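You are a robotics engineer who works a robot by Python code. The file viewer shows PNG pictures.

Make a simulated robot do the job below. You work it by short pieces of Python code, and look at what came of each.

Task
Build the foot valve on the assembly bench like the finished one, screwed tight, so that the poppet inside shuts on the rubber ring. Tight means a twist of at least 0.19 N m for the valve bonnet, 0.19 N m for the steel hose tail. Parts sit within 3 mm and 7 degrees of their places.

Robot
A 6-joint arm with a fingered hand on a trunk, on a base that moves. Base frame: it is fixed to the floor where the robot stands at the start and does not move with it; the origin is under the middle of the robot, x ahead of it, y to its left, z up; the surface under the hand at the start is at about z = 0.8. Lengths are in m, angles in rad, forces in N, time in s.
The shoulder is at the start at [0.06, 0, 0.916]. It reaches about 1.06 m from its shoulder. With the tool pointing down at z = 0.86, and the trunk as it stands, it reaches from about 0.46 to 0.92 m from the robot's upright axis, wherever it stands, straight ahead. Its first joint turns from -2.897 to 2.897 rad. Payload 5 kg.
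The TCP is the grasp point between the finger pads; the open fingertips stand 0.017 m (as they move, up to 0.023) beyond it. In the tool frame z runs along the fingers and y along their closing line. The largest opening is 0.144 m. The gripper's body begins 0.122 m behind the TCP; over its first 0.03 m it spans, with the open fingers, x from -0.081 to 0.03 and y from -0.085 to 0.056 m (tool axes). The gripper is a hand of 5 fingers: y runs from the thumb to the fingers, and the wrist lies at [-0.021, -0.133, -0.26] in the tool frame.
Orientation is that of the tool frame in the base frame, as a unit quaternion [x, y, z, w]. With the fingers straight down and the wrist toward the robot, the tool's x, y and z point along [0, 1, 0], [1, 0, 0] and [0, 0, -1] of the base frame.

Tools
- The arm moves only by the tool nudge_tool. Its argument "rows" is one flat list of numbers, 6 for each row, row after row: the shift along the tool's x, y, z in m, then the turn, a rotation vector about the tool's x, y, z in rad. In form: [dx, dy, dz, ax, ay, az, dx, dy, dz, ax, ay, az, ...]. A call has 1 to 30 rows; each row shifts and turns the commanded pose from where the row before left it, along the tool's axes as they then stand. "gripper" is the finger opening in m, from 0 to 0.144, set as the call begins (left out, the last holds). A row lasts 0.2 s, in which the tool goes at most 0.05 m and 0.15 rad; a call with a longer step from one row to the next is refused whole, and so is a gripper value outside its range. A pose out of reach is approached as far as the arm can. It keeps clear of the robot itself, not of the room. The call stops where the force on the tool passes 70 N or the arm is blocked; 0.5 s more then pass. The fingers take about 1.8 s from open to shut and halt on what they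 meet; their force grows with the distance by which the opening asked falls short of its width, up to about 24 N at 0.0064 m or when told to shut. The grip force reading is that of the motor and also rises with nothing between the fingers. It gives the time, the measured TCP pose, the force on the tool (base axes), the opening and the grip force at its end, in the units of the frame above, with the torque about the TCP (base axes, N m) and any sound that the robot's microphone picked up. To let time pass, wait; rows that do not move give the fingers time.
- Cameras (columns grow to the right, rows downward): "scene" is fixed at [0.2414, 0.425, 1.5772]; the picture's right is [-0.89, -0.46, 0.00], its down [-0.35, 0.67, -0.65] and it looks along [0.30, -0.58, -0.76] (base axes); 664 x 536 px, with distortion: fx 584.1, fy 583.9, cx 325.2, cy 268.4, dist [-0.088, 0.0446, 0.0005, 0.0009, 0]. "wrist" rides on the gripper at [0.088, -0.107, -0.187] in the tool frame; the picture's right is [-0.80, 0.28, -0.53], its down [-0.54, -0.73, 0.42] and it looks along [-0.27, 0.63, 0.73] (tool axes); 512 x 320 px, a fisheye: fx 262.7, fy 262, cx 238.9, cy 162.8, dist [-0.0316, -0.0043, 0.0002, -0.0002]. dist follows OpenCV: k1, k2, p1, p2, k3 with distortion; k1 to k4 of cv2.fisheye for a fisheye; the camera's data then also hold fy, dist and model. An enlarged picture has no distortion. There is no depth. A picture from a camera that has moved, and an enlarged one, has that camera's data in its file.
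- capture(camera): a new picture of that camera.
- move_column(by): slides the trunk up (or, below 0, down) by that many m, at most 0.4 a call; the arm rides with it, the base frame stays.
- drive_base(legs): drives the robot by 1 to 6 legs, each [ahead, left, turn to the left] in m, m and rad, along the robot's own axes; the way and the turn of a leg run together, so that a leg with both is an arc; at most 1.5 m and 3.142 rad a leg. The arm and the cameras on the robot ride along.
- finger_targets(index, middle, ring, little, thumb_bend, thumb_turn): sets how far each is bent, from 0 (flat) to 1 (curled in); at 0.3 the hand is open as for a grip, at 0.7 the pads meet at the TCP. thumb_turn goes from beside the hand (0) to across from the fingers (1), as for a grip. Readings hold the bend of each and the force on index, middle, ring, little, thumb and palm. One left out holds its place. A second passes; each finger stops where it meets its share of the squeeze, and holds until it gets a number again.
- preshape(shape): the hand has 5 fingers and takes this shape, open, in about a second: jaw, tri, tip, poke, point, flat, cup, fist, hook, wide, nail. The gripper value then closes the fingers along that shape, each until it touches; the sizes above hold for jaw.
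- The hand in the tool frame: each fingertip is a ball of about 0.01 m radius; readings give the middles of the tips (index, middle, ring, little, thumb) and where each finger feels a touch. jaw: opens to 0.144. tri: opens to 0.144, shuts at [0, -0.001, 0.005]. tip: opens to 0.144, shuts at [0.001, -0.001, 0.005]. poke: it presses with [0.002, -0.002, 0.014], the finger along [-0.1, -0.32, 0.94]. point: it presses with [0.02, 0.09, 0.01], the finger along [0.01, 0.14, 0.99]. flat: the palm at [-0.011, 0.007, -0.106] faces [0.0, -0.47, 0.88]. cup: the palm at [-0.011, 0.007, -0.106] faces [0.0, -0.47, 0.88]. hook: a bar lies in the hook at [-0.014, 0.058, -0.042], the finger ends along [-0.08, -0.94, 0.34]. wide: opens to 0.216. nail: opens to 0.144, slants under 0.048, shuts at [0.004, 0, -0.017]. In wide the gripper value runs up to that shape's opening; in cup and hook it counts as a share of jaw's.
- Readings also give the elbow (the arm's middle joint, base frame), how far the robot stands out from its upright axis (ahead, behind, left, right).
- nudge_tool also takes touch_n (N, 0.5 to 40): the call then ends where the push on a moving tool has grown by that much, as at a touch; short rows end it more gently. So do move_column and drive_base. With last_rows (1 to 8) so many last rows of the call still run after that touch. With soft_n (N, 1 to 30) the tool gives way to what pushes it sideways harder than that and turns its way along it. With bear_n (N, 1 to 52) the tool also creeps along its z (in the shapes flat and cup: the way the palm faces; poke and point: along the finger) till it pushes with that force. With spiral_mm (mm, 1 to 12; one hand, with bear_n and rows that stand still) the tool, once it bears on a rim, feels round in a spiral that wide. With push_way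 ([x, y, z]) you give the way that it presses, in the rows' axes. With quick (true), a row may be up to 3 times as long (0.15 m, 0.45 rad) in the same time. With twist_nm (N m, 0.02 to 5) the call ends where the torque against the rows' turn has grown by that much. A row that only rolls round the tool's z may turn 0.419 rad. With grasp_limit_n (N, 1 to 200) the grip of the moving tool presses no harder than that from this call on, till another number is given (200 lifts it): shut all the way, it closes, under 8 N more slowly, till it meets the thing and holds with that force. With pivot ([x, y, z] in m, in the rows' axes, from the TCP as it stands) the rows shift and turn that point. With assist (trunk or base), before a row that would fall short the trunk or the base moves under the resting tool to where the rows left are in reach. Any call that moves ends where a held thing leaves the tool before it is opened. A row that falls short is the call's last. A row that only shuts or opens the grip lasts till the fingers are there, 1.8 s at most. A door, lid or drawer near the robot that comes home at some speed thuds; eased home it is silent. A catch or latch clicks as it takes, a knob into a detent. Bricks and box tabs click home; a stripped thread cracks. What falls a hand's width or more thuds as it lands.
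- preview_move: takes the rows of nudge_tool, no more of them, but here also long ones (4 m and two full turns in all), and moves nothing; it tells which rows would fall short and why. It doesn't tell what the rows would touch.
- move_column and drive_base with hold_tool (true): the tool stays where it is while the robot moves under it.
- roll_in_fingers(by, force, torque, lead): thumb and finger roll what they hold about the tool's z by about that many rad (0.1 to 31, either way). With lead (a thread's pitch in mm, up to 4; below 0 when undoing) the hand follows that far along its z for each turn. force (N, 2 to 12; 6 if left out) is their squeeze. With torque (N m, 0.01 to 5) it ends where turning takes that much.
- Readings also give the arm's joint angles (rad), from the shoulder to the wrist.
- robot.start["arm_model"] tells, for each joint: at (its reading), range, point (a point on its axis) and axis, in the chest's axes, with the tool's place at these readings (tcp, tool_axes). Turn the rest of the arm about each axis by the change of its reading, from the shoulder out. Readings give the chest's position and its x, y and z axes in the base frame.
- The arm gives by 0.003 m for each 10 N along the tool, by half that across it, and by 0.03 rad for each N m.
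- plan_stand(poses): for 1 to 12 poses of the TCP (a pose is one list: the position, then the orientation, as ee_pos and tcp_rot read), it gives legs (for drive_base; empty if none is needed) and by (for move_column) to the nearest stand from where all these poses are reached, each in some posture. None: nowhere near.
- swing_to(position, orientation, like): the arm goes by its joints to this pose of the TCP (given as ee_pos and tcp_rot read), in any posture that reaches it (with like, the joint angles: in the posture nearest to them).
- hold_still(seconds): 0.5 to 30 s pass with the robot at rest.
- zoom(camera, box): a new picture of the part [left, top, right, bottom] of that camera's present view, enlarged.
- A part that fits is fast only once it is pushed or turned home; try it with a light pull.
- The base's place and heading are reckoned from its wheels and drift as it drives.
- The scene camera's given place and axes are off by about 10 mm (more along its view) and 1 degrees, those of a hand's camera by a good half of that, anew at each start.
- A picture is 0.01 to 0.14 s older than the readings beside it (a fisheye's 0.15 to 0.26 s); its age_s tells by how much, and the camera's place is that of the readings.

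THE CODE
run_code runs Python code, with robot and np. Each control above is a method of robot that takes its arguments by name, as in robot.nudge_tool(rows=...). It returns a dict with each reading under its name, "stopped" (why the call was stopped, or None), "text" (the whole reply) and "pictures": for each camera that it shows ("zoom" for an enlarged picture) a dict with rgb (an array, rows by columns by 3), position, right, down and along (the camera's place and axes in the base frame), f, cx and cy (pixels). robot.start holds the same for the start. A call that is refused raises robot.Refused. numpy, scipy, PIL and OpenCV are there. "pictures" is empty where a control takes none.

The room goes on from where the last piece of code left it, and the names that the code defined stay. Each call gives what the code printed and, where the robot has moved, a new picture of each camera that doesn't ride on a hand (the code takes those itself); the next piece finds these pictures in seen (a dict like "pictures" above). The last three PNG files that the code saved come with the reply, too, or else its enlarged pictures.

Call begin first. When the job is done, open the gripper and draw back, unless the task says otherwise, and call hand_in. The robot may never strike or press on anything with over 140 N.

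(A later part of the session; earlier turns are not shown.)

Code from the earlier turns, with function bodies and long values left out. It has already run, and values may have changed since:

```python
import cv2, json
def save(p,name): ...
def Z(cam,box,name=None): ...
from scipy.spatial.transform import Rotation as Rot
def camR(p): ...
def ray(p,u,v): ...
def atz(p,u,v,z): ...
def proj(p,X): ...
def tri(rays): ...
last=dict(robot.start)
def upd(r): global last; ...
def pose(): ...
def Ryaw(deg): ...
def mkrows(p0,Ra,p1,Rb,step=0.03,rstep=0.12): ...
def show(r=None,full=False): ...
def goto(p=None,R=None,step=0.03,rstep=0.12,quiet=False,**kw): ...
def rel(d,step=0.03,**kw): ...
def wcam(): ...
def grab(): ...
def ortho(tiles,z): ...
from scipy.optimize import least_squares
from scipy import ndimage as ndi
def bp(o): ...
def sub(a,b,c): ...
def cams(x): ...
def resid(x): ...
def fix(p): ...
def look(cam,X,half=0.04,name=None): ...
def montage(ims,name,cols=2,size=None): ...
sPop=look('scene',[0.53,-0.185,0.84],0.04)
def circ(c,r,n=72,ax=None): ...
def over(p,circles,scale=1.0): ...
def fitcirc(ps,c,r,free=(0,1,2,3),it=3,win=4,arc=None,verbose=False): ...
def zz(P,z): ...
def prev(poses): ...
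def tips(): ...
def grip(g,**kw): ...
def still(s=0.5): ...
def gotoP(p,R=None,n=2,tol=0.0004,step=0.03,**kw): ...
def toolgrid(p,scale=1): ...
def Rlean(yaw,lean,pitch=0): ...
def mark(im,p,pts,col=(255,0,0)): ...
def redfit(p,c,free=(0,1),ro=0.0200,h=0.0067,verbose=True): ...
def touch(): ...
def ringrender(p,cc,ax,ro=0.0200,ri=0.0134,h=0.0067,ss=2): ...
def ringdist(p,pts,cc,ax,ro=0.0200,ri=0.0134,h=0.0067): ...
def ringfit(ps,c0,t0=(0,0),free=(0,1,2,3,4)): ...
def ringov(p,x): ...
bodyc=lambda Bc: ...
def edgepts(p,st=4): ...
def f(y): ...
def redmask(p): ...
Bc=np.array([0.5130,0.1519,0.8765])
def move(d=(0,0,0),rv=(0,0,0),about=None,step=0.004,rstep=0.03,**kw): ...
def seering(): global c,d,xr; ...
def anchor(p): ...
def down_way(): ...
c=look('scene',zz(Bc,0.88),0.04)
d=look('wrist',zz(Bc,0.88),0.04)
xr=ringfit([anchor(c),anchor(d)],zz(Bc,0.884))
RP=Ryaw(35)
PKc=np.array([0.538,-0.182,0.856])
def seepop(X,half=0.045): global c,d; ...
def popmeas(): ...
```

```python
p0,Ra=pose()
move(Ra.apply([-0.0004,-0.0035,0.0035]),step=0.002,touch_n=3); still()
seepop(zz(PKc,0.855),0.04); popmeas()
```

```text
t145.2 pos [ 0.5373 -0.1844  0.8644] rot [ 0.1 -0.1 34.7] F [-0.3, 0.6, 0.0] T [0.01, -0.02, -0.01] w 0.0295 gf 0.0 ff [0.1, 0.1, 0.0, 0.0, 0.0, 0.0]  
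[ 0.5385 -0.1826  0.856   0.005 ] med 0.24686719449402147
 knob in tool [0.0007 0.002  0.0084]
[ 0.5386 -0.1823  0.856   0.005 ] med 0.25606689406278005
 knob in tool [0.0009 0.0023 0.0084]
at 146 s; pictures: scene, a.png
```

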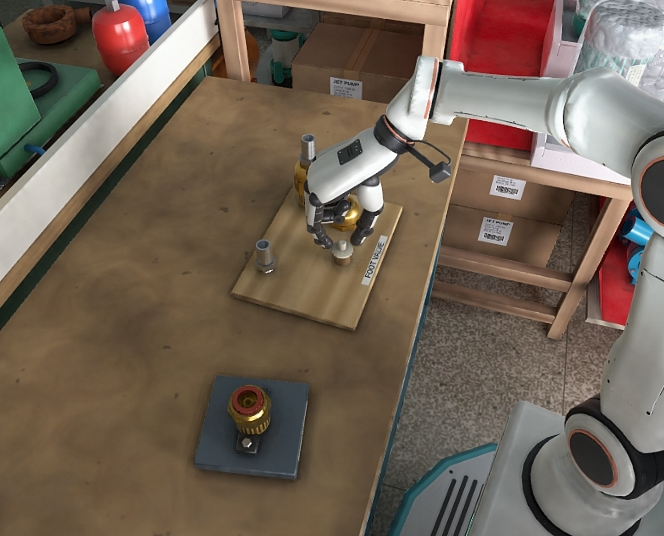

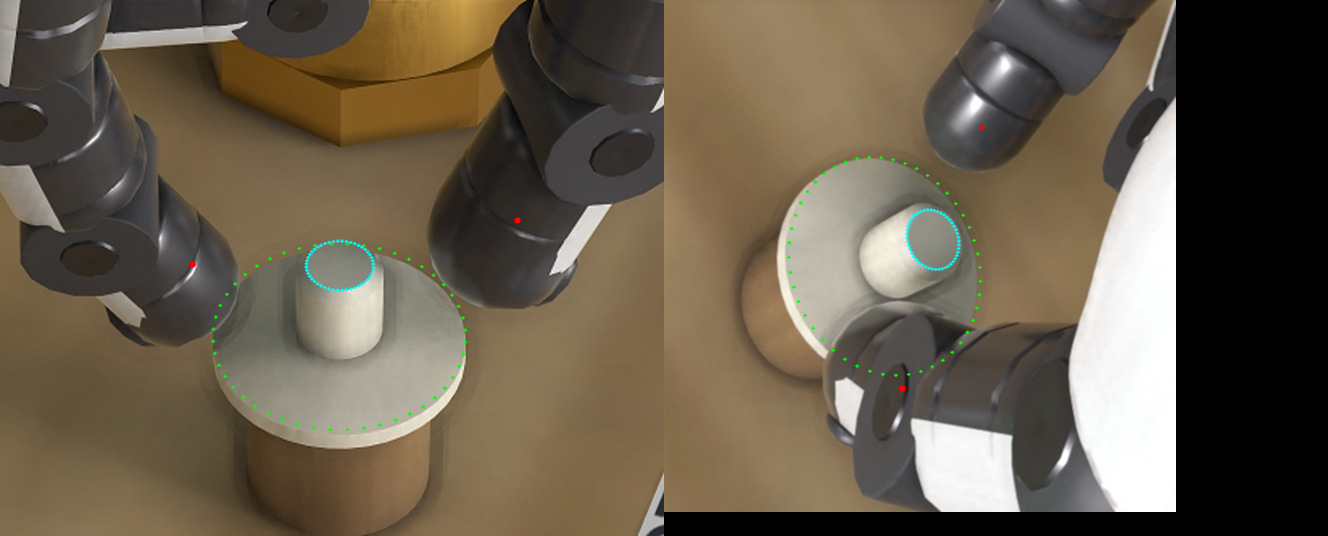

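```python
grip(0.021); print(last['grip_width'],last['fingertips'])
p0,Ra=pose()
move(Ra.apply([0.0,0.0005,p0[2]-0.8592]),step=0.001,touch_n=2); touch(); still(); show()
seepop(zz(PKc,0.855),0.04); popmeas()
```

```text
0.0197 [[0.0013, 0.0211, 0.0057], [-0.0121, -0.0047, -0.0674], [-0.0351, -0.0102, -0.0786], [-0.0517, -0.0113, -0.0876], [0.0006, -0.022, 0.0045]]
t148.6 pos [ 0.5384 -0.1827  0.8592] rot [ 0.1  0.1 34.7] F [-1.1, 0.0, -0.5] T [0.02, 0.02, -0.01] w 0.0211 gf 0.1 ff [0.0, 0.0, 0.0, 0.1, 0.0, 0.1]  
t149.1 pos [ 0.5384 -0.1827  0.8594] rot [ 0.1  0.1 34.7] F [-0.8, -0.3, -0.2] T [0.0, 0.03, 0.02] w 0.0211 gf 0.1 ff [0.0, 0.0, 0.1, 0.0, 0.0, 0.1]  
[ 0.5385 -0.1826  0.856   0.005 ] med 0.2194409268411442
 knob in tool [0.     0.0002 0.0034]
[ 0.5382 -0.1823  0.856   0.005 ] med 0.33167213650818383
 knob in tool [0.0004 0.0001 0.0034]
at 149 s; pictures: scene, a.png
```

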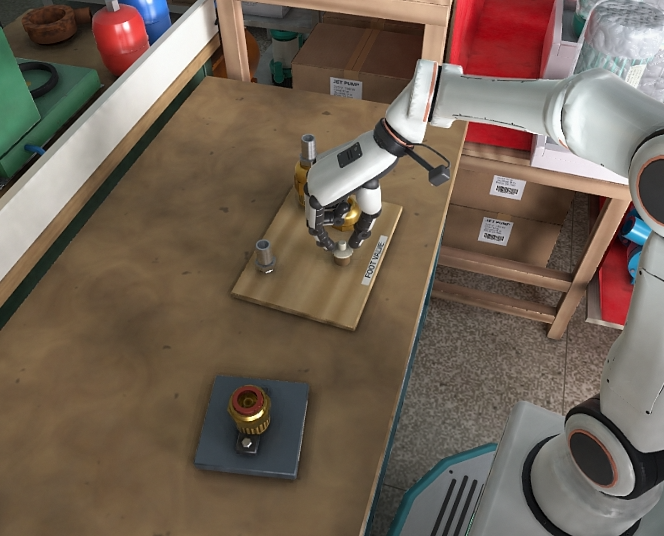

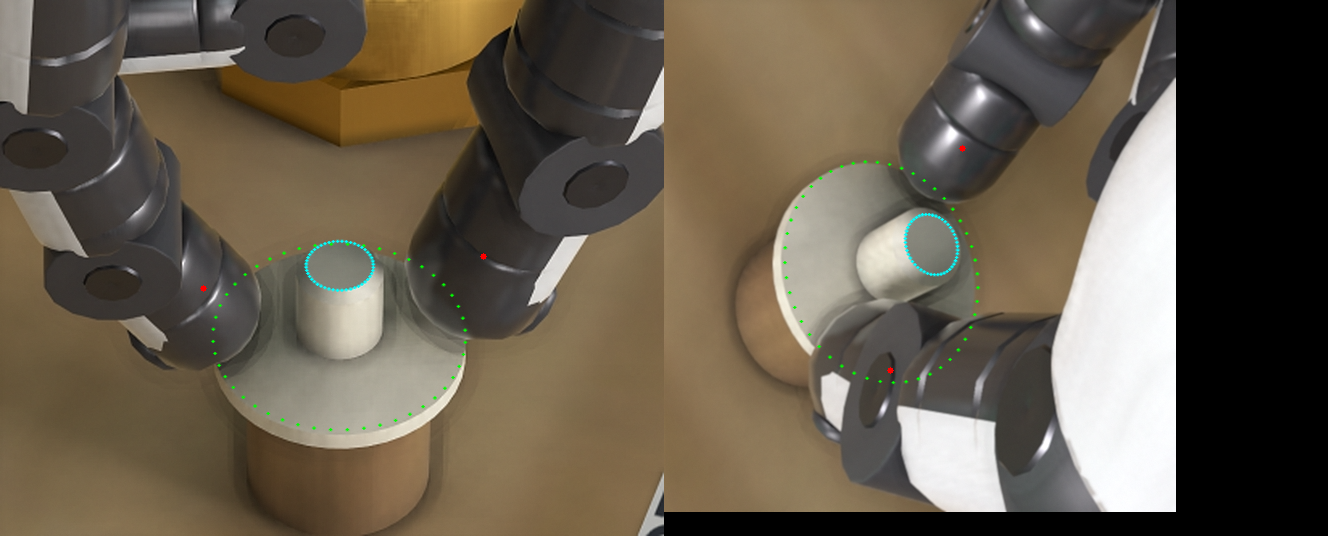

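```python
move([0,0,-0.0007],step=0.001)
grip(0.0,grasp_limit_n=5); still(0.7); show(); touch(); print(last['fingertips'])
seepop(zz(PKc,0.855),0.04); popmeas()
```

```text
t149.6 pos [ 0.5385 -0.1828  0.8584] rot [ 0.1  0.1 34.7] F [0.8, 0.3, 0.7] T [0.02, 0.02, -0.04] w 0.0211 gf 0.1 ff [0.0, 0.0, 0.0, 0.1, 0.1, 0.0]  
t151.6 pos [ 0.5364 -0.1828  0.8573] rot [ 0.1 -0.1 34.7] F [0.1, -0.9, -0.2] T [-0.02, -0.03, 0.02] w 0.0129 gf 5.0 ff [4.3, 0.0, 0.0, 0.0, 4.8, 0.1]  
touch: [[-0.0003, 0.0185, 0.0172], -, -, -, [-0.0014, -0.0145, 0.0124]]
[[0.0017, 0.0168, 0.0062], [-0.0119, -0.0042, -0.0803], [-0.0362, -0.0082, -0.0903], [-0.0521, -0.0091, -0.0978], [0.0003, -0.0157, 0.0041]]
[ 0.5401 -0.1828  0.856   0.005 ] med 0.6780172019770225
 knob in tool [-0.0021  0.0031  0.0013]
[ 0.5387 -0.182   0.856   0.005 ] med 0.7752337275223824
 knob in tool [-0.0007  0.0024  0.0013]
at 152 s; pictures: scene, a.png
```

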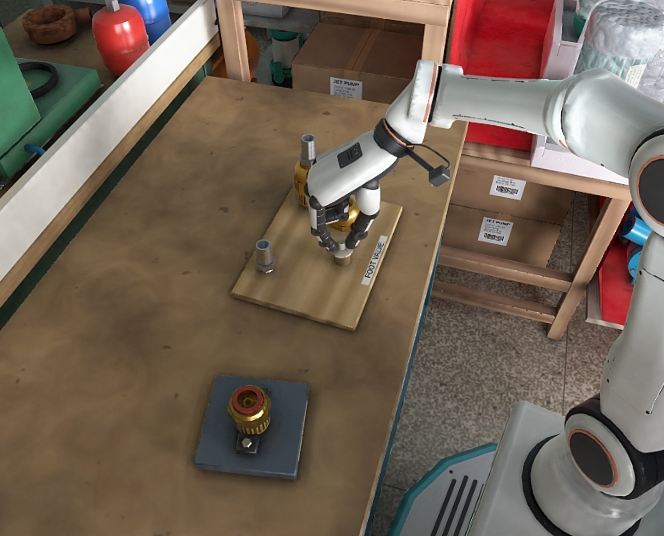

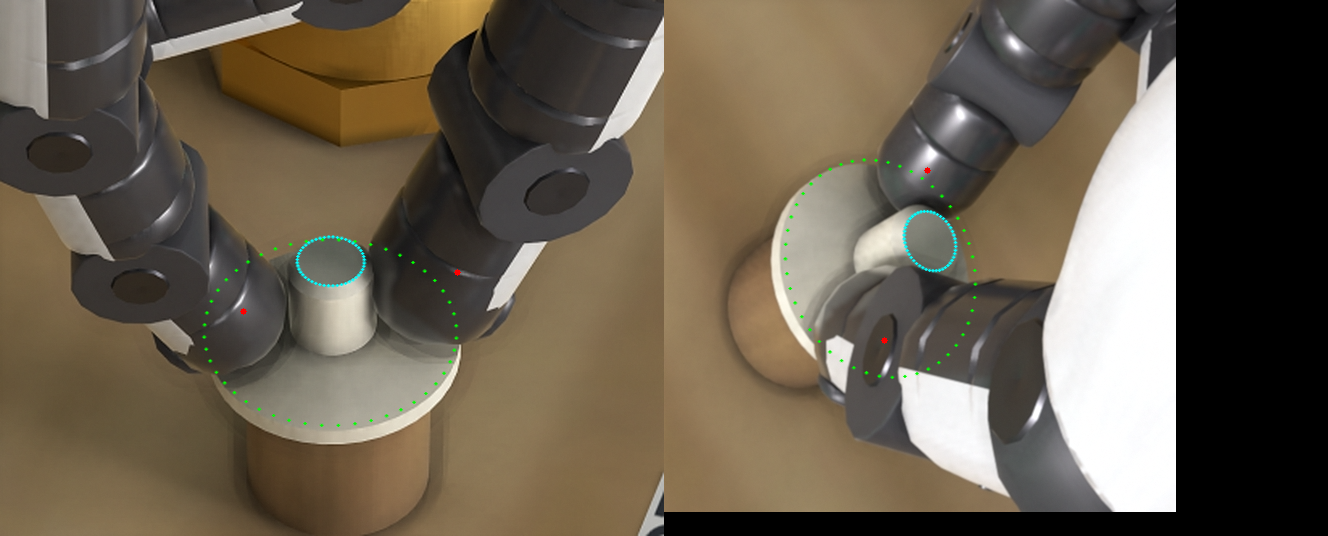

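```python
move([0.0003,0.0003,0.006],step=0.002,touch_n=4); touch()
move([0,0,0.034],step=0.004,touch_n=4); touch()
move([0,0,0.04],step=0.008); touch(); still()
p0,Ra=pose(); seepop(p0+[0,0,-0.022],0.045); montage([c,d],'a.png'); print(last['fingertips'])
```

```text
t152.9 pos [ 0.5386 -0.1845  0.8634] rot [ 0.1  0.1 34.7] F [-0.2, 0.2, -0.4] T [-0.02, 0.02, -0.01] w 0.0129 gf 5.1 ff [4.4, 0.0, 0.0, 0.0, 4.6, 0.0]  
touch: [[-0.0005, 0.0187, 0.0168], -, -, -, [-0.0014, -0.014, 0.0118]]
t155.1 pos [ 0.5385 -0.1832  0.8982] rot [ 0.1 -0.1 34.7] F [-0.5, 0.7, 0.1] T [-0.01, -0.01, 0.0] w 0.0129 gf 4.8 ff [4.3, 0.0, 0.0, 0.1, 4.7, 0.1]  
touch: [[-0.0008, 0.0191, 0.0162], -, -, -, [-0.0014, -0.0135, 0.0122]]
t156.7 pos [ 0.5387 -0.183   0.937 ] rot [ 0.1  0.1 34.7] F [-0.2, 1.1, -0.9] T [0.0, -0.02, 0.0] w 0.0129 gf 4.8 ff [4.4, 0.0, 0.0, 0.1, 4.7, 0.0]  
touch: [[-0.001, 0.0194, 0.0168], -, -, -, [-0.0011, -0.0142, 0.012]]
[[0.0017, 0.0168, 0.0062], [-0.0119, -0.0042, -0.0803], [-0.0362, -0.0082, -0.0903], [-0.0521, -0.0091, -0.0978], [0.0003, -0.0157, 0.0041]]
at 157 s; pictures: scene, a.png
```

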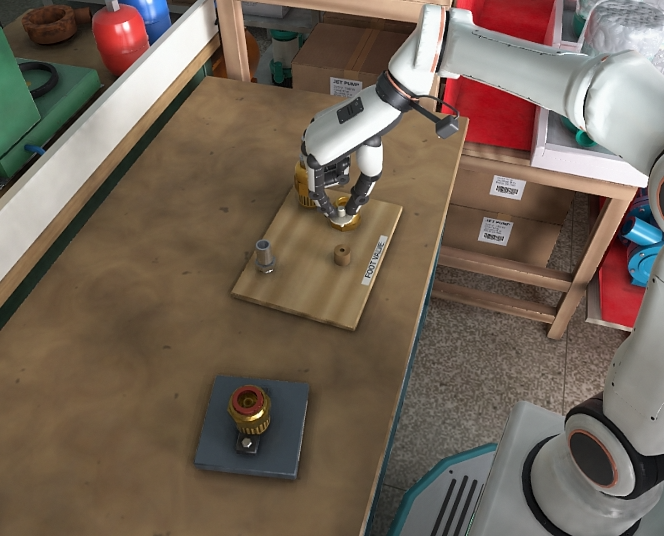

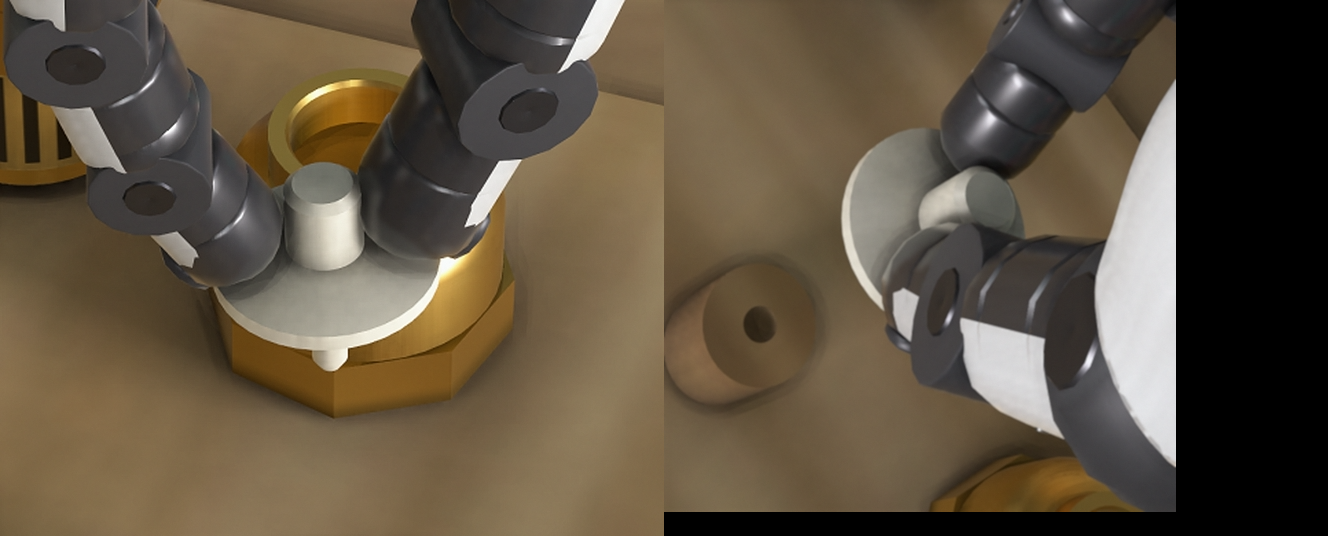

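```python
def axof(x): return Rot.from_rotvec([x[3],x[4],0])
def fitmodel(ps,model,x0,maskf=None,free=(0,1,2,3,4),wins=(8,5,3,3),prior=None,verbose=True,N=90):
    x=np.array(x0,float); free=list(free)
    Gs=[cv2.GaussianBlur(p['rgb'].astype(np.float32),(0,0),1.0) for p in ps]
    Ms=[maskf(p) if maskf else None for p in ps]
    def pts(xx,dz,r):
        ax=axof(xx); return circ(xx[:3]+ax.apply([0,0,dz]),r,N,ax)
    for win in wins:
        data=[]
        for p,g,M in zip(ps,Gs,Ms):
            for dz,r,side in model:
                X=pts(x,dz,r); cc=X.mean(0); uv=proj(p,X); t=np.roll(uv,-1,0)-np.roll(uv,1,0); n=np.c_[t[:,1],-t[:,0]]; n/=np.linalg.norm(n,axis=1)[:,None]
                n*=np.sign(((uv-uv.mean(0))*n).sum(1))[:,None]
                v=p['position']-cc; a=axof(x).apply([0,0,1.]); v-=v@a*a; fc=(X-cc)@v/np.linalg.norm(v)/r
                vis={'all':fc>-2,'near':fc>0.1,'far':fc<-0.1}[side]
                s=np.arange(-win,win+.01,0.25); Q=uv[:,None]+n[:,None]*s[None,:,None]
                V=np.stack([ndi.map_coordinates(g[...,k],[Q[...,1],Q[...,0]],order=1,mode='nearest') for k in range(3)],-1)
                D=np.linalg.norm(V[:,4:]-V[:,:-4],axis=2); j=D.argmax(1); w=np.minimum(D.max(1)/6,1)*(j>0)*(j<D.shape[1]-1)*vis
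                q=uv+n*s[j+2][:,None]
                if M is not None:
                    for o in (0,): 
                        qi=uv-n*(win+1); w=w*ndi.map_coordinates(M.astype(np.float32),[qi[:,1],qi[:,0]],order=0)
                data.append((p,dz,r,q,n,w))
        def f(y):
            xx=x.copy(); xx[free]=y
            out=[(((proj(p,pts(xx,dz,r))-q)*n).sum(1)*w)[w>0] for p,dz,r,q,n,w in data]
            if prior: out.append(prior(xx))
            return np.concatenate(out)
        s_=least_squares(f,x[free],loss='cauchy',f_scale=0.7,x_scale=np.array([1e-4]*3+[5e-3]*2)[free]); x[free]=s_.x
    if verbose: print('pose',x[:3],'tilt',np.degrees(x[3:]).round(1),'med',np.median(np.abs(s_.fun)).round(2),len(s_.fun))
    return x
def whitemask(p):
    im=cv2.GaussianBlur(p['rgb'].astype(np.float32),(0,0),1.0); g=im[...,1]
    return (g>70)&(im[...,2]>0.75*g)&(im[...,2]<0.985*g)&(im[...,0]<1.15*g)
def modov(x,model): return [(x[:3]+axof(x).apply([0,0,m[0]]),m[1],axof(x)) for m in model]
POP=[(0,0.005,'all'),(-0.0154,0.019,'all'),(-0.0184,0.019,'near'),(-0.0154,0.0065,'near')]
xs=fitmodel([sPop],POP,np.r_[0.5385,-0.1826,0.856,0,0],whitemask,free=(0,1))
K,e=tri([ray(c,322,184),ray(d,326,197)]); print(K,e)
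xp=fitmodel([c,d],POP,np.r_[K,0,0],whitemask)
fitmodel([c],POP,xp,whitemask,free=(0,1,3,4)); fitmodel([d],POP,xp,whitemask,free=(0,1,3,4))
STEM=[(-0.041,0.002,'near'),(-0.039,0.003,'near')]
montage([over(p,modov(xp,POP+STEM)) for p in (c,d)]+[over(sPop,modov(xs,POP))],'a.png')
```

```text
pose [ 0.5386 -0.1825  0.856 ] tilt [0. 0.] med 0.27 158
[ 0.5404 -0.1815  0.9361] [4.761089040766713e-05, 4.761089040747953e-05]
pose [ 0.5404 -0.1817  0.9357] tilt [-0.  -2.5] med 0.69 260
pose [ 0.5409 -0.1821  0.9357] tilt [0.  0.1] med 0.29 126
pose [ 0.5404 -0.1817  0.9357] tilt [ 0.1 -2.7] med 0.31 144
at 157 s; pictures: a.png
```

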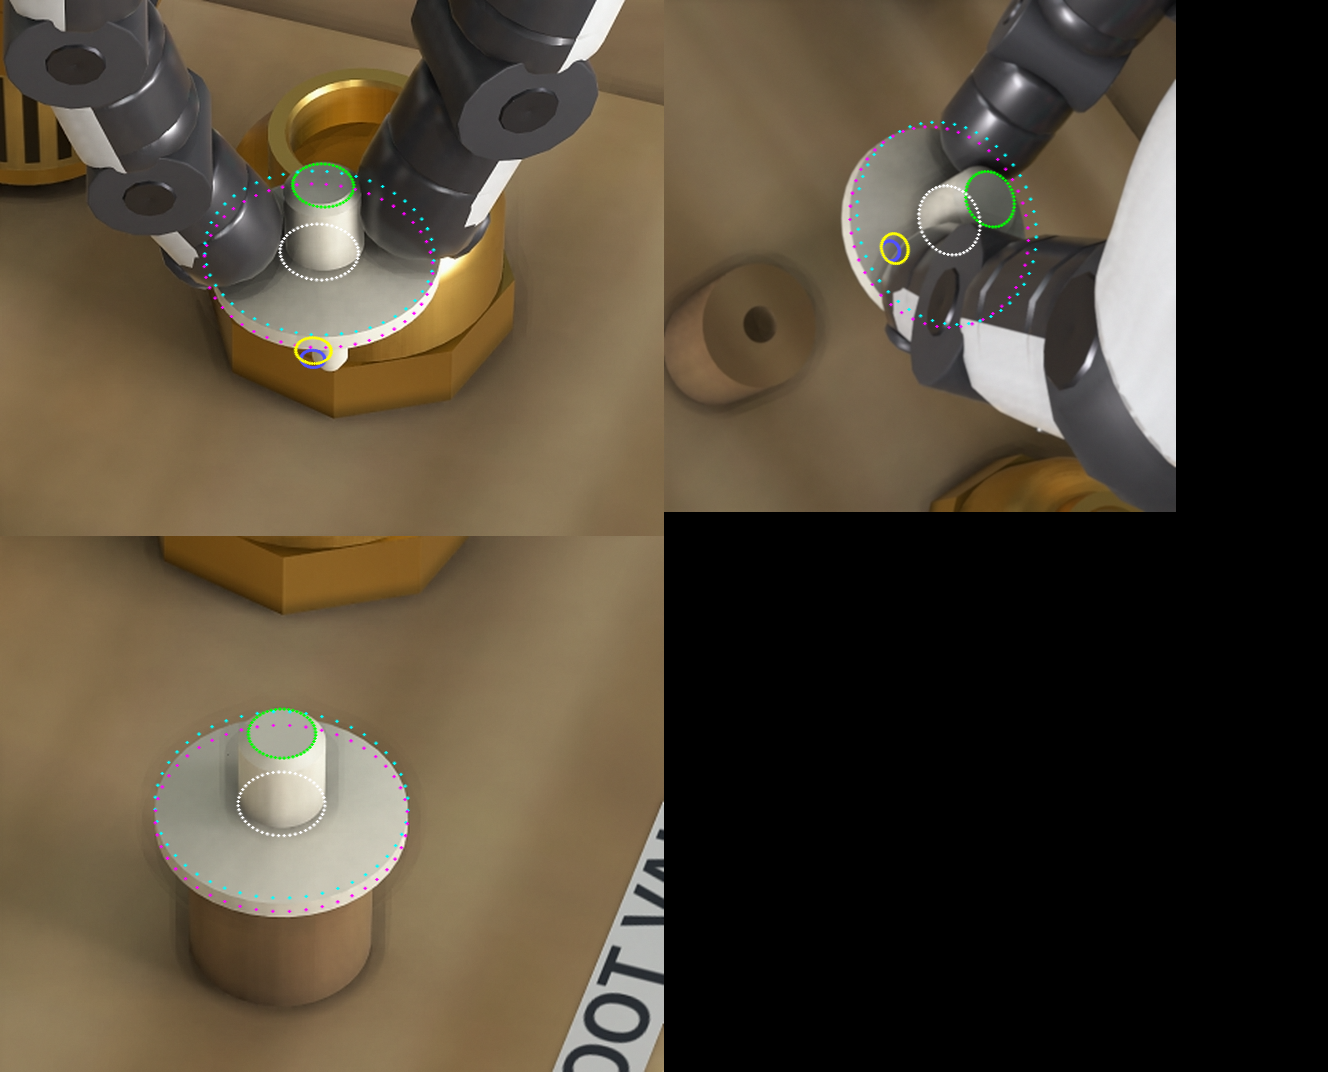

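```python
for dz,r_,side in [(-0.0166,0.019,'all'),(-0.0196,0.019,'near'),(-0.0137,0.0065,'near')]:
    y=fitmodel([sPop],[(0,r_,side)],np.r_[xs[:2],0.856+dz,0,0],whitemask,free=(2,),wins=(3,3)); print(y[2]-0.856)
POP=[(0,0.005,'all'),(-0.0166,0.019,'all'),(-0.0196,0.019,'near'),(-0.0137,0.0065,'near')]
xp=fitmodel([c,d],POP,np.r_[K,0,0.02],whitemask)
fitmodel([c],POP,xp,whitemask,free=(0,1,3,4)); fitmodel([d],POP,xp,whitemask,free=(0,1,3,4))
STEM=[(-0.042,0.002,'near'),(-0.039,0.003,'near')]
montage([over(p,modov(xp,POP+STEM)) for p in (c,d)]+[over(sPop,modov(xs,POP))],'a.png')
```

```text
pose [ 0.5386 -0.1825  0.8394] tilt [0. 0.] med 0.2 82
-0.016632118640306115
pose [ 0.5386 -0.1825  0.8363] tilt [0. 0.] med 0.23 43
-0.019652539978323835
pose [ 0.5386 -0.1825  0.8424] tilt [0. 0.] med 0.27 33
-0.013612817347969819
pose [ 0.5404 -0.1813  0.9367] tilt [-0.9  2.1] med 0.25 285
pose [ 0.5404 -0.1813  0.9367] tilt [-0.9  1.9] med 0.25 209
pose [ 0.5395 -0.1816  0.9367] tilt [-0.1  2.1] med 0.49 168
at 157 s; pictures: a.png
```

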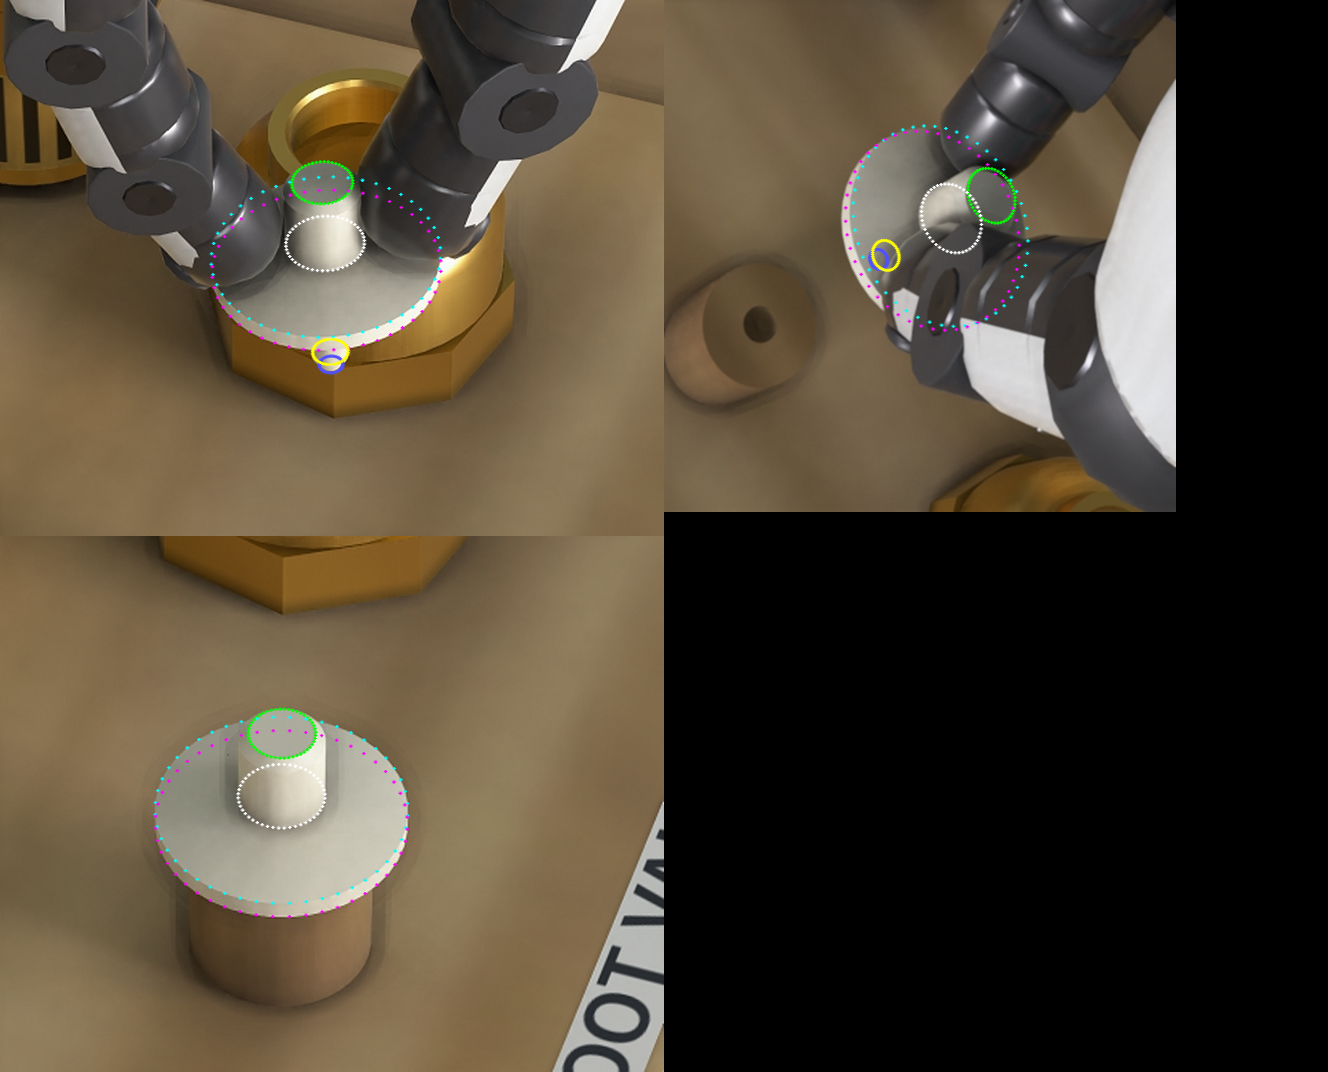

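```python
p0,Ra=pose()
hold_p=Ra.inv().apply(xp[:3]-p0); hold_a=Ra.inv().apply(axof(xp).apply([0,0,1.])); print(hold_p,hold_a)
def level(R,a_tool):
    a=R.apply(a_tool); v=np.cross(a,[0,0,1.]); return Rot.from_rotvec(v/np.linalg.norm(v)*np.arcsin(np.linalg.norm(v)))*R
def predict():
    p0,Ra=pose(); a=Ra.apply(hold_a); return np.r_[p0+Ra.apply(hold_p),-a[1],a[0]]
Rt=level(Ryaw(42),hold_a)
goto(zz(p0,0.955),Ra,step=0.01)
goto(zz(Bc,0.955)-Rt.apply(hold_p),Rt,step=0.02); touch()
move([0,0,-0.02],step=0.004); still()
def seepop2():
    global c,d,xp
    x0=predict(); X=zz(Bc,(x0[2]-0.015+0.88)/2)
    c=look('scene',X,0.05); d=look('wrist',X,0.05)
    c2,d2=anchor(c),anchor(d)
    xp=fitmodel([c2,d2],POP,x0,whitemask,wins=(12,8,5,3,3)); print('pred',x0[:3],np.degrees(x0[3:]))
    tip=xp[:3]+axof(xp).apply([0,0,-0.0418]); print('stem tip',tip,'off',(tip-Bc)*1000)
    montage([c,d]+[over(p,modov(xp,POP+STEM)+[(Bc,0.0047),(zz(Bc,0.8802),0.0243)]) for p in (c2,d2)],'a.png'); return tip
tip=seepop2()
```

```text
[0.0004 0.0023 0.0001] [-0.0062  0.0376 -0.9993]
t158.0 pos [ 0.5389 -0.1832  0.9552] rot [ 0.1  0.1 34.7] F [0.1, -0.4, -0.2] T [-0.04, -0.01, 0.0] w 0.0129 gf 4.6 ff [4.4, 0.0, 0.1, 0.1, 4.8, 0.1]  
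t161.8 pos [0.5083 0.1517 0.9552] rot [ 0.1 -2.2 41.9] F [-0.3, -0.4, 0.4] T [-0.02, 0.0, 0.0] w 0.0129 gf 4.5 ff [4.4, 0.1, 0.0, 0.0, 4.6, 0.1]  
touch: [[-0.001, 0.0194, 0.0168], -, -, -, [-0.0011, -0.0145, 0.0128]]
t163.3 pos [0.5096 0.1512 0.9362] rot [ 0.4 -2.2 41.8] F [0.2, 0.1, -0.3] T [0.05, 0.0, -0.03] w 0.0129 gf 5.2 ff [4.2, 0.0, 0.1, 0.1, 4.5, 0.1]  
anchor [-0.0001  0.0002]
anchor [0.0001 0.0009]
pose [0.5113 0.1534 0.9344] tilt [0.5 0.2] med 0.26 377
pred [0.5111 0.153  0.9364] [-0.0591 -0.1581]
stem tip [0.5112 0.1537 0.8926] off [-1.7686  1.8173 16.0644]
at 164 s; pictures: scene, a.png
```

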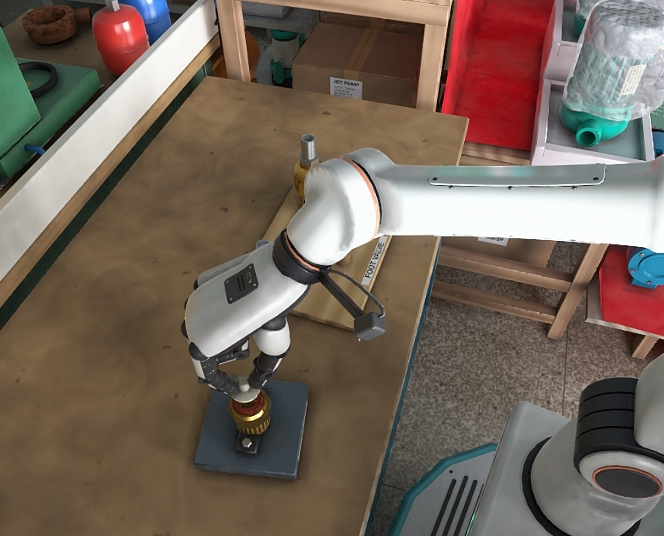

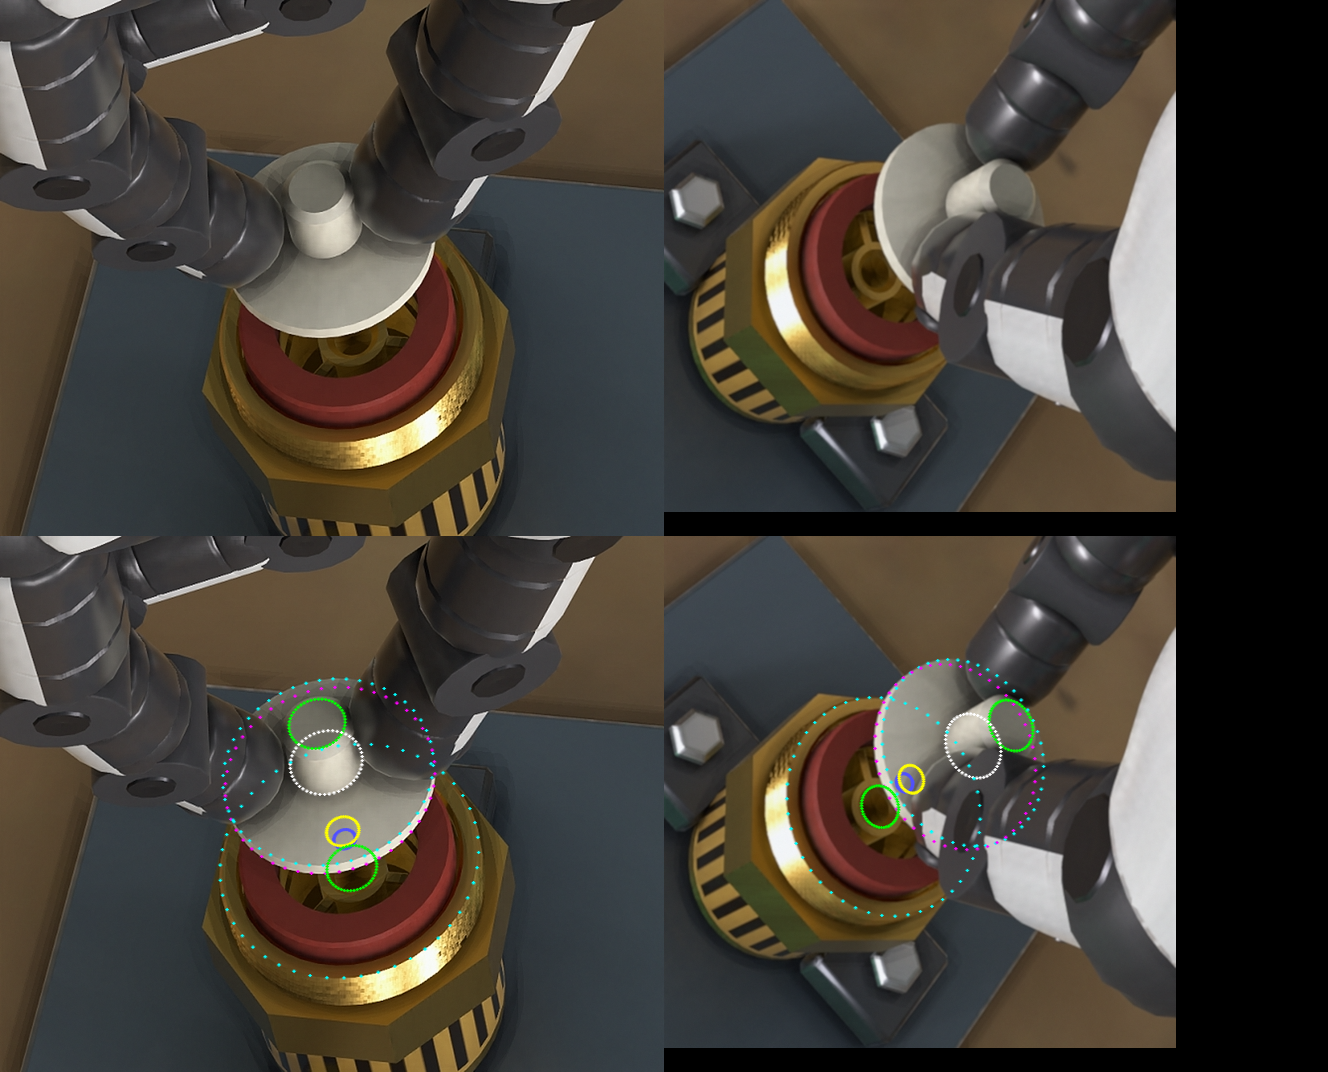

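```python
p0,Ra=pose(); hold_p=Ra.inv().apply(xp[:3]+[0,0,0.0007]-p0)
move([0.0019,-0.0019,-0.006],step=0.002,touch_n=3); move([0,0,-0.006],step=0.002,touch_n=3); still()
tip=seepop2()
```

```text
t165.0 pos [0.5117 0.1496 0.9286] rot [ 0.3 -2.5 41.8] F [-0.8, 1.2, -0.2] T [-0.01, 0.01, 0.0] w 0.0129 gf 5.2 ff [4.3, 0.0, 0.0, 0.0, 4.6, 0.0]  
t166.2 pos [0.5121 0.1488 0.9221] rot [ 0.3 -2.3 41.8] F [0.3, -0.4, -0.8] T [0.0, 0.01, -0.01] w 0.0129 gf 4.5 ff [4.2, 0.0, 0.1, 0.0, 4.6, 0.1]  
anchor [-0.      0.0001]
anchor [-0.0008 -0.0001]
pose [0.5132 0.1505 0.9214] tilt [0.3 0.2] med 0.29 373
pred [0.5139 0.1511 0.9211] [-0.0591 -0.1581]
stem tip [0.5131 0.1508 0.8796] off [ 0.0599 -1.1346  3.091 ]
at 167 s; pictures: scene, a.png
```

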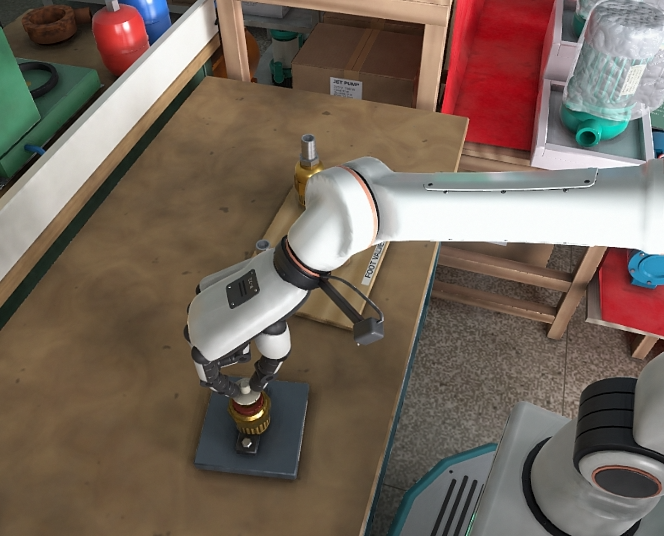

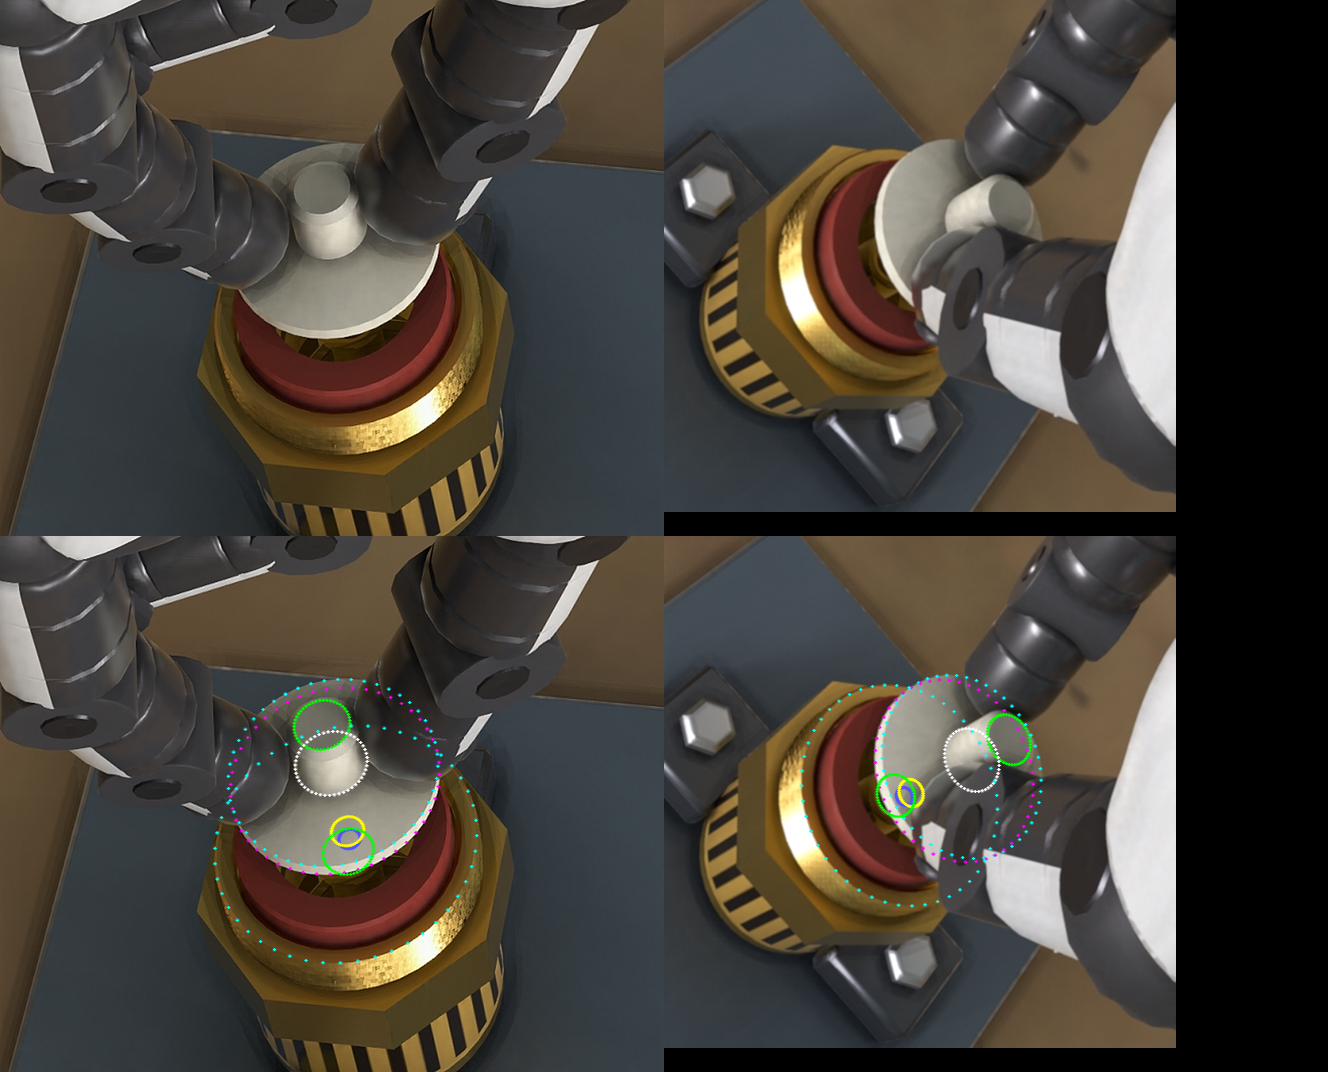

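```python
move([0.0,0.0007,-0.002],step=0.001,touch_n=3); touch()
move([0,0,-0.008],step=0.001,touch_n=2.5); touch(); still(); print(last['mean force'])
tip=seepop2()
```

```text
t167.5 pos [0.5131 0.1496 0.9216] rot [ 0.3 -2.3 41.8] F [-0.3, 1.3, 0.9] T [0.04, -0.01, -0.01] w 0.0129 gf 5.2 ff [4.2, 0.0, 0.0, 0.1, 4.5, 0.1]  
touch: [[-0.0008, 0.0181, 0.0169], -, -, -, [-0.0006, -0.0138, 0.013]]
t169.7 pos [0.5103 0.1513 0.9121] rot [ 0.3 -2.3 41.8] F [0.4, -0.8, 0.2] T [-0.03, 0.0, 0.01] w 0.0129 gf 4.9 ff [4.3, 0.0, 0.0, 0.0, 4.7, 0.0]  
touch: [[-0.0009, 0.019, 0.0163], -, -, -, [-0.0012, -0.014, 0.0129]]
[0.2, 0.36, 0.01]
anchor [-0.0001  0.    ]
anchor [-0.0004 -0.0001]
pose [0.5122 0.1521 0.9112] tilt [ 0.3 -0.1] med 0.27 377
pred [0.512  0.1536 0.9109] [-0.0013 -0.3094]
stem tip [0.5122 0.1524 0.8694] off [-0.7788  0.4869 -7.1074]
at 170 s; pictures: scene, a.png
```

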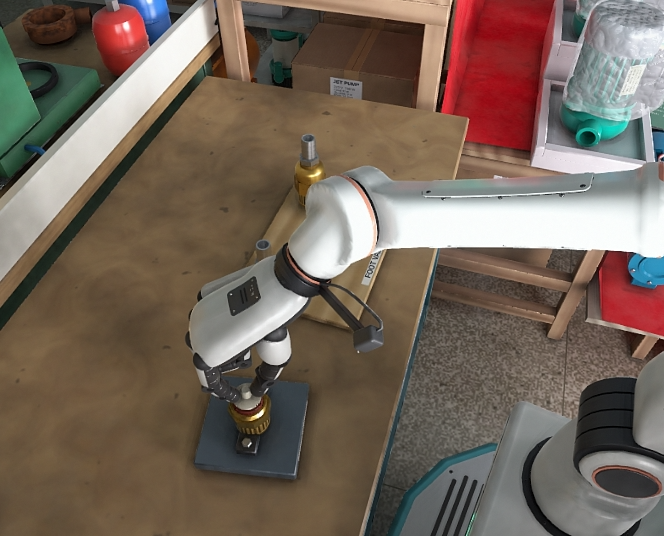

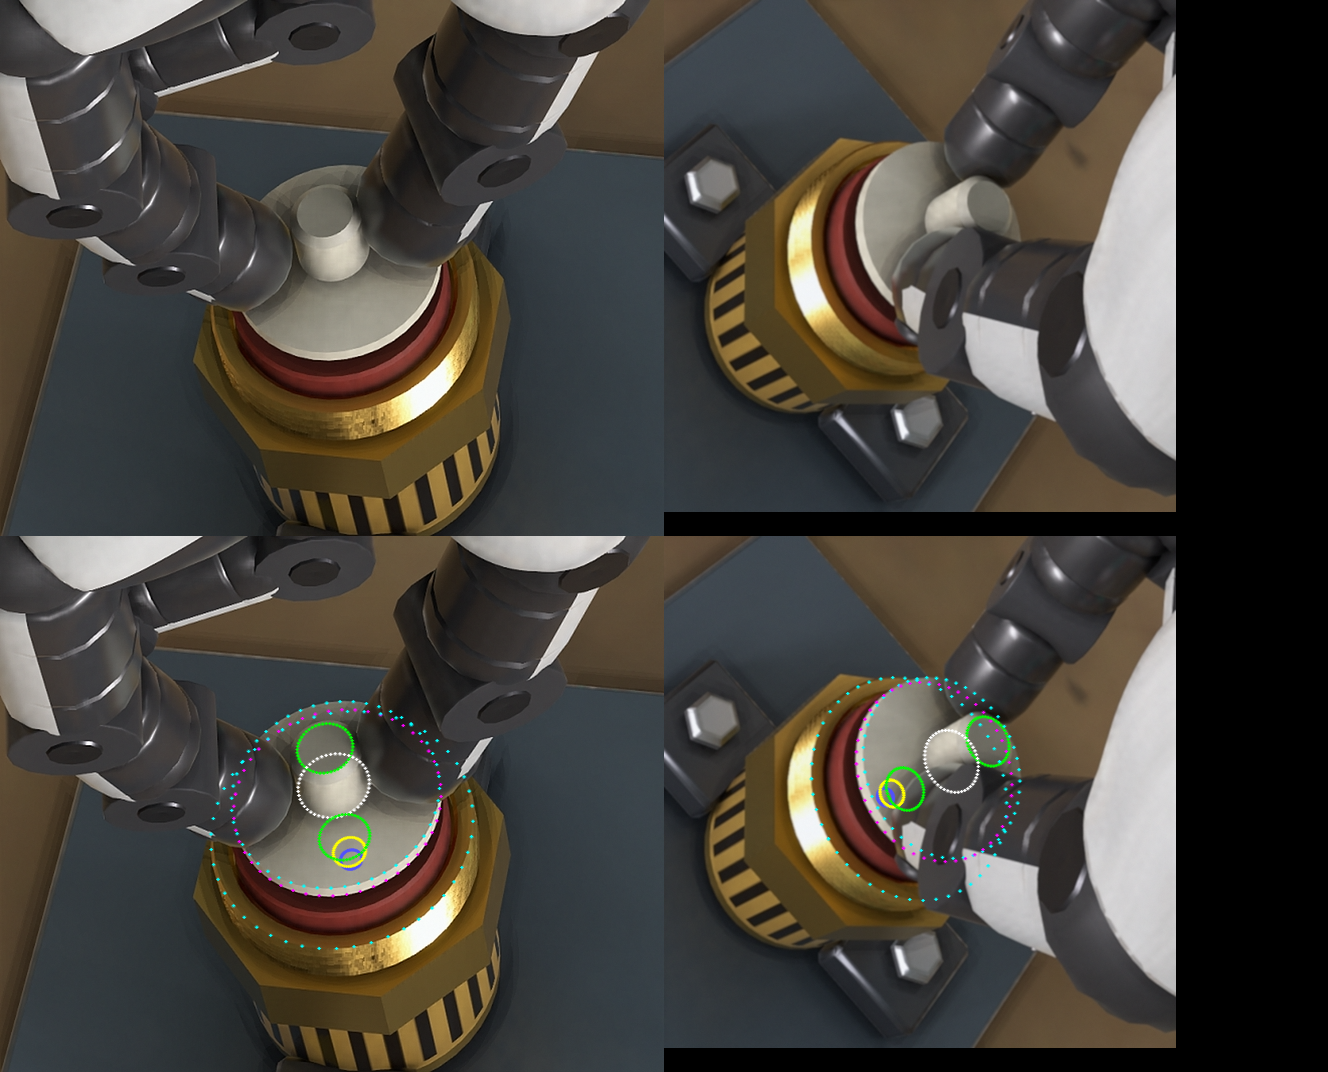

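```python
move([0.0003,-0.0003,-0.0085],step=0.001,touch_n=2.2); touch(); still(); print(last['mean force'])
tip=seepop2()
```

```text
t172.7 pos [0.5128 0.1495 0.9066] rot [ 0.3 -2.3 41.8] F [-2.1, 0.1, 2.3] T [0.0, 0.0, 0.05] w 0.0129 gf 4.4 ff [4.1, 0.0, 0.0, 0.1, 5.6, 0.0] STOP stopped in row 9: the force on the tool changed by as much as was asked; the commanded pose now lies on the row's line, as far along as the tool got
touch: [[0.0003, 0.0183, 0.0178], -, -, -, [-0.0015, -0.0134, 0.0131]]
[-1.24, 0.12, 1.97]
anchor [-0.0001  0.    ]
anchor [-0.0015  0.0004]
pose [0.5134 0.1518 0.905 ] tilt [0.4 0.4] med 0.27 375
pred [0.5144 0.1517 0.9053] [-0.0591 -0.1581]
stem tip [0.5131 0.1521 0.8632] off [  0.1128   0.19   -13.2952]
at 173 s; pictures: scene, a.png
```

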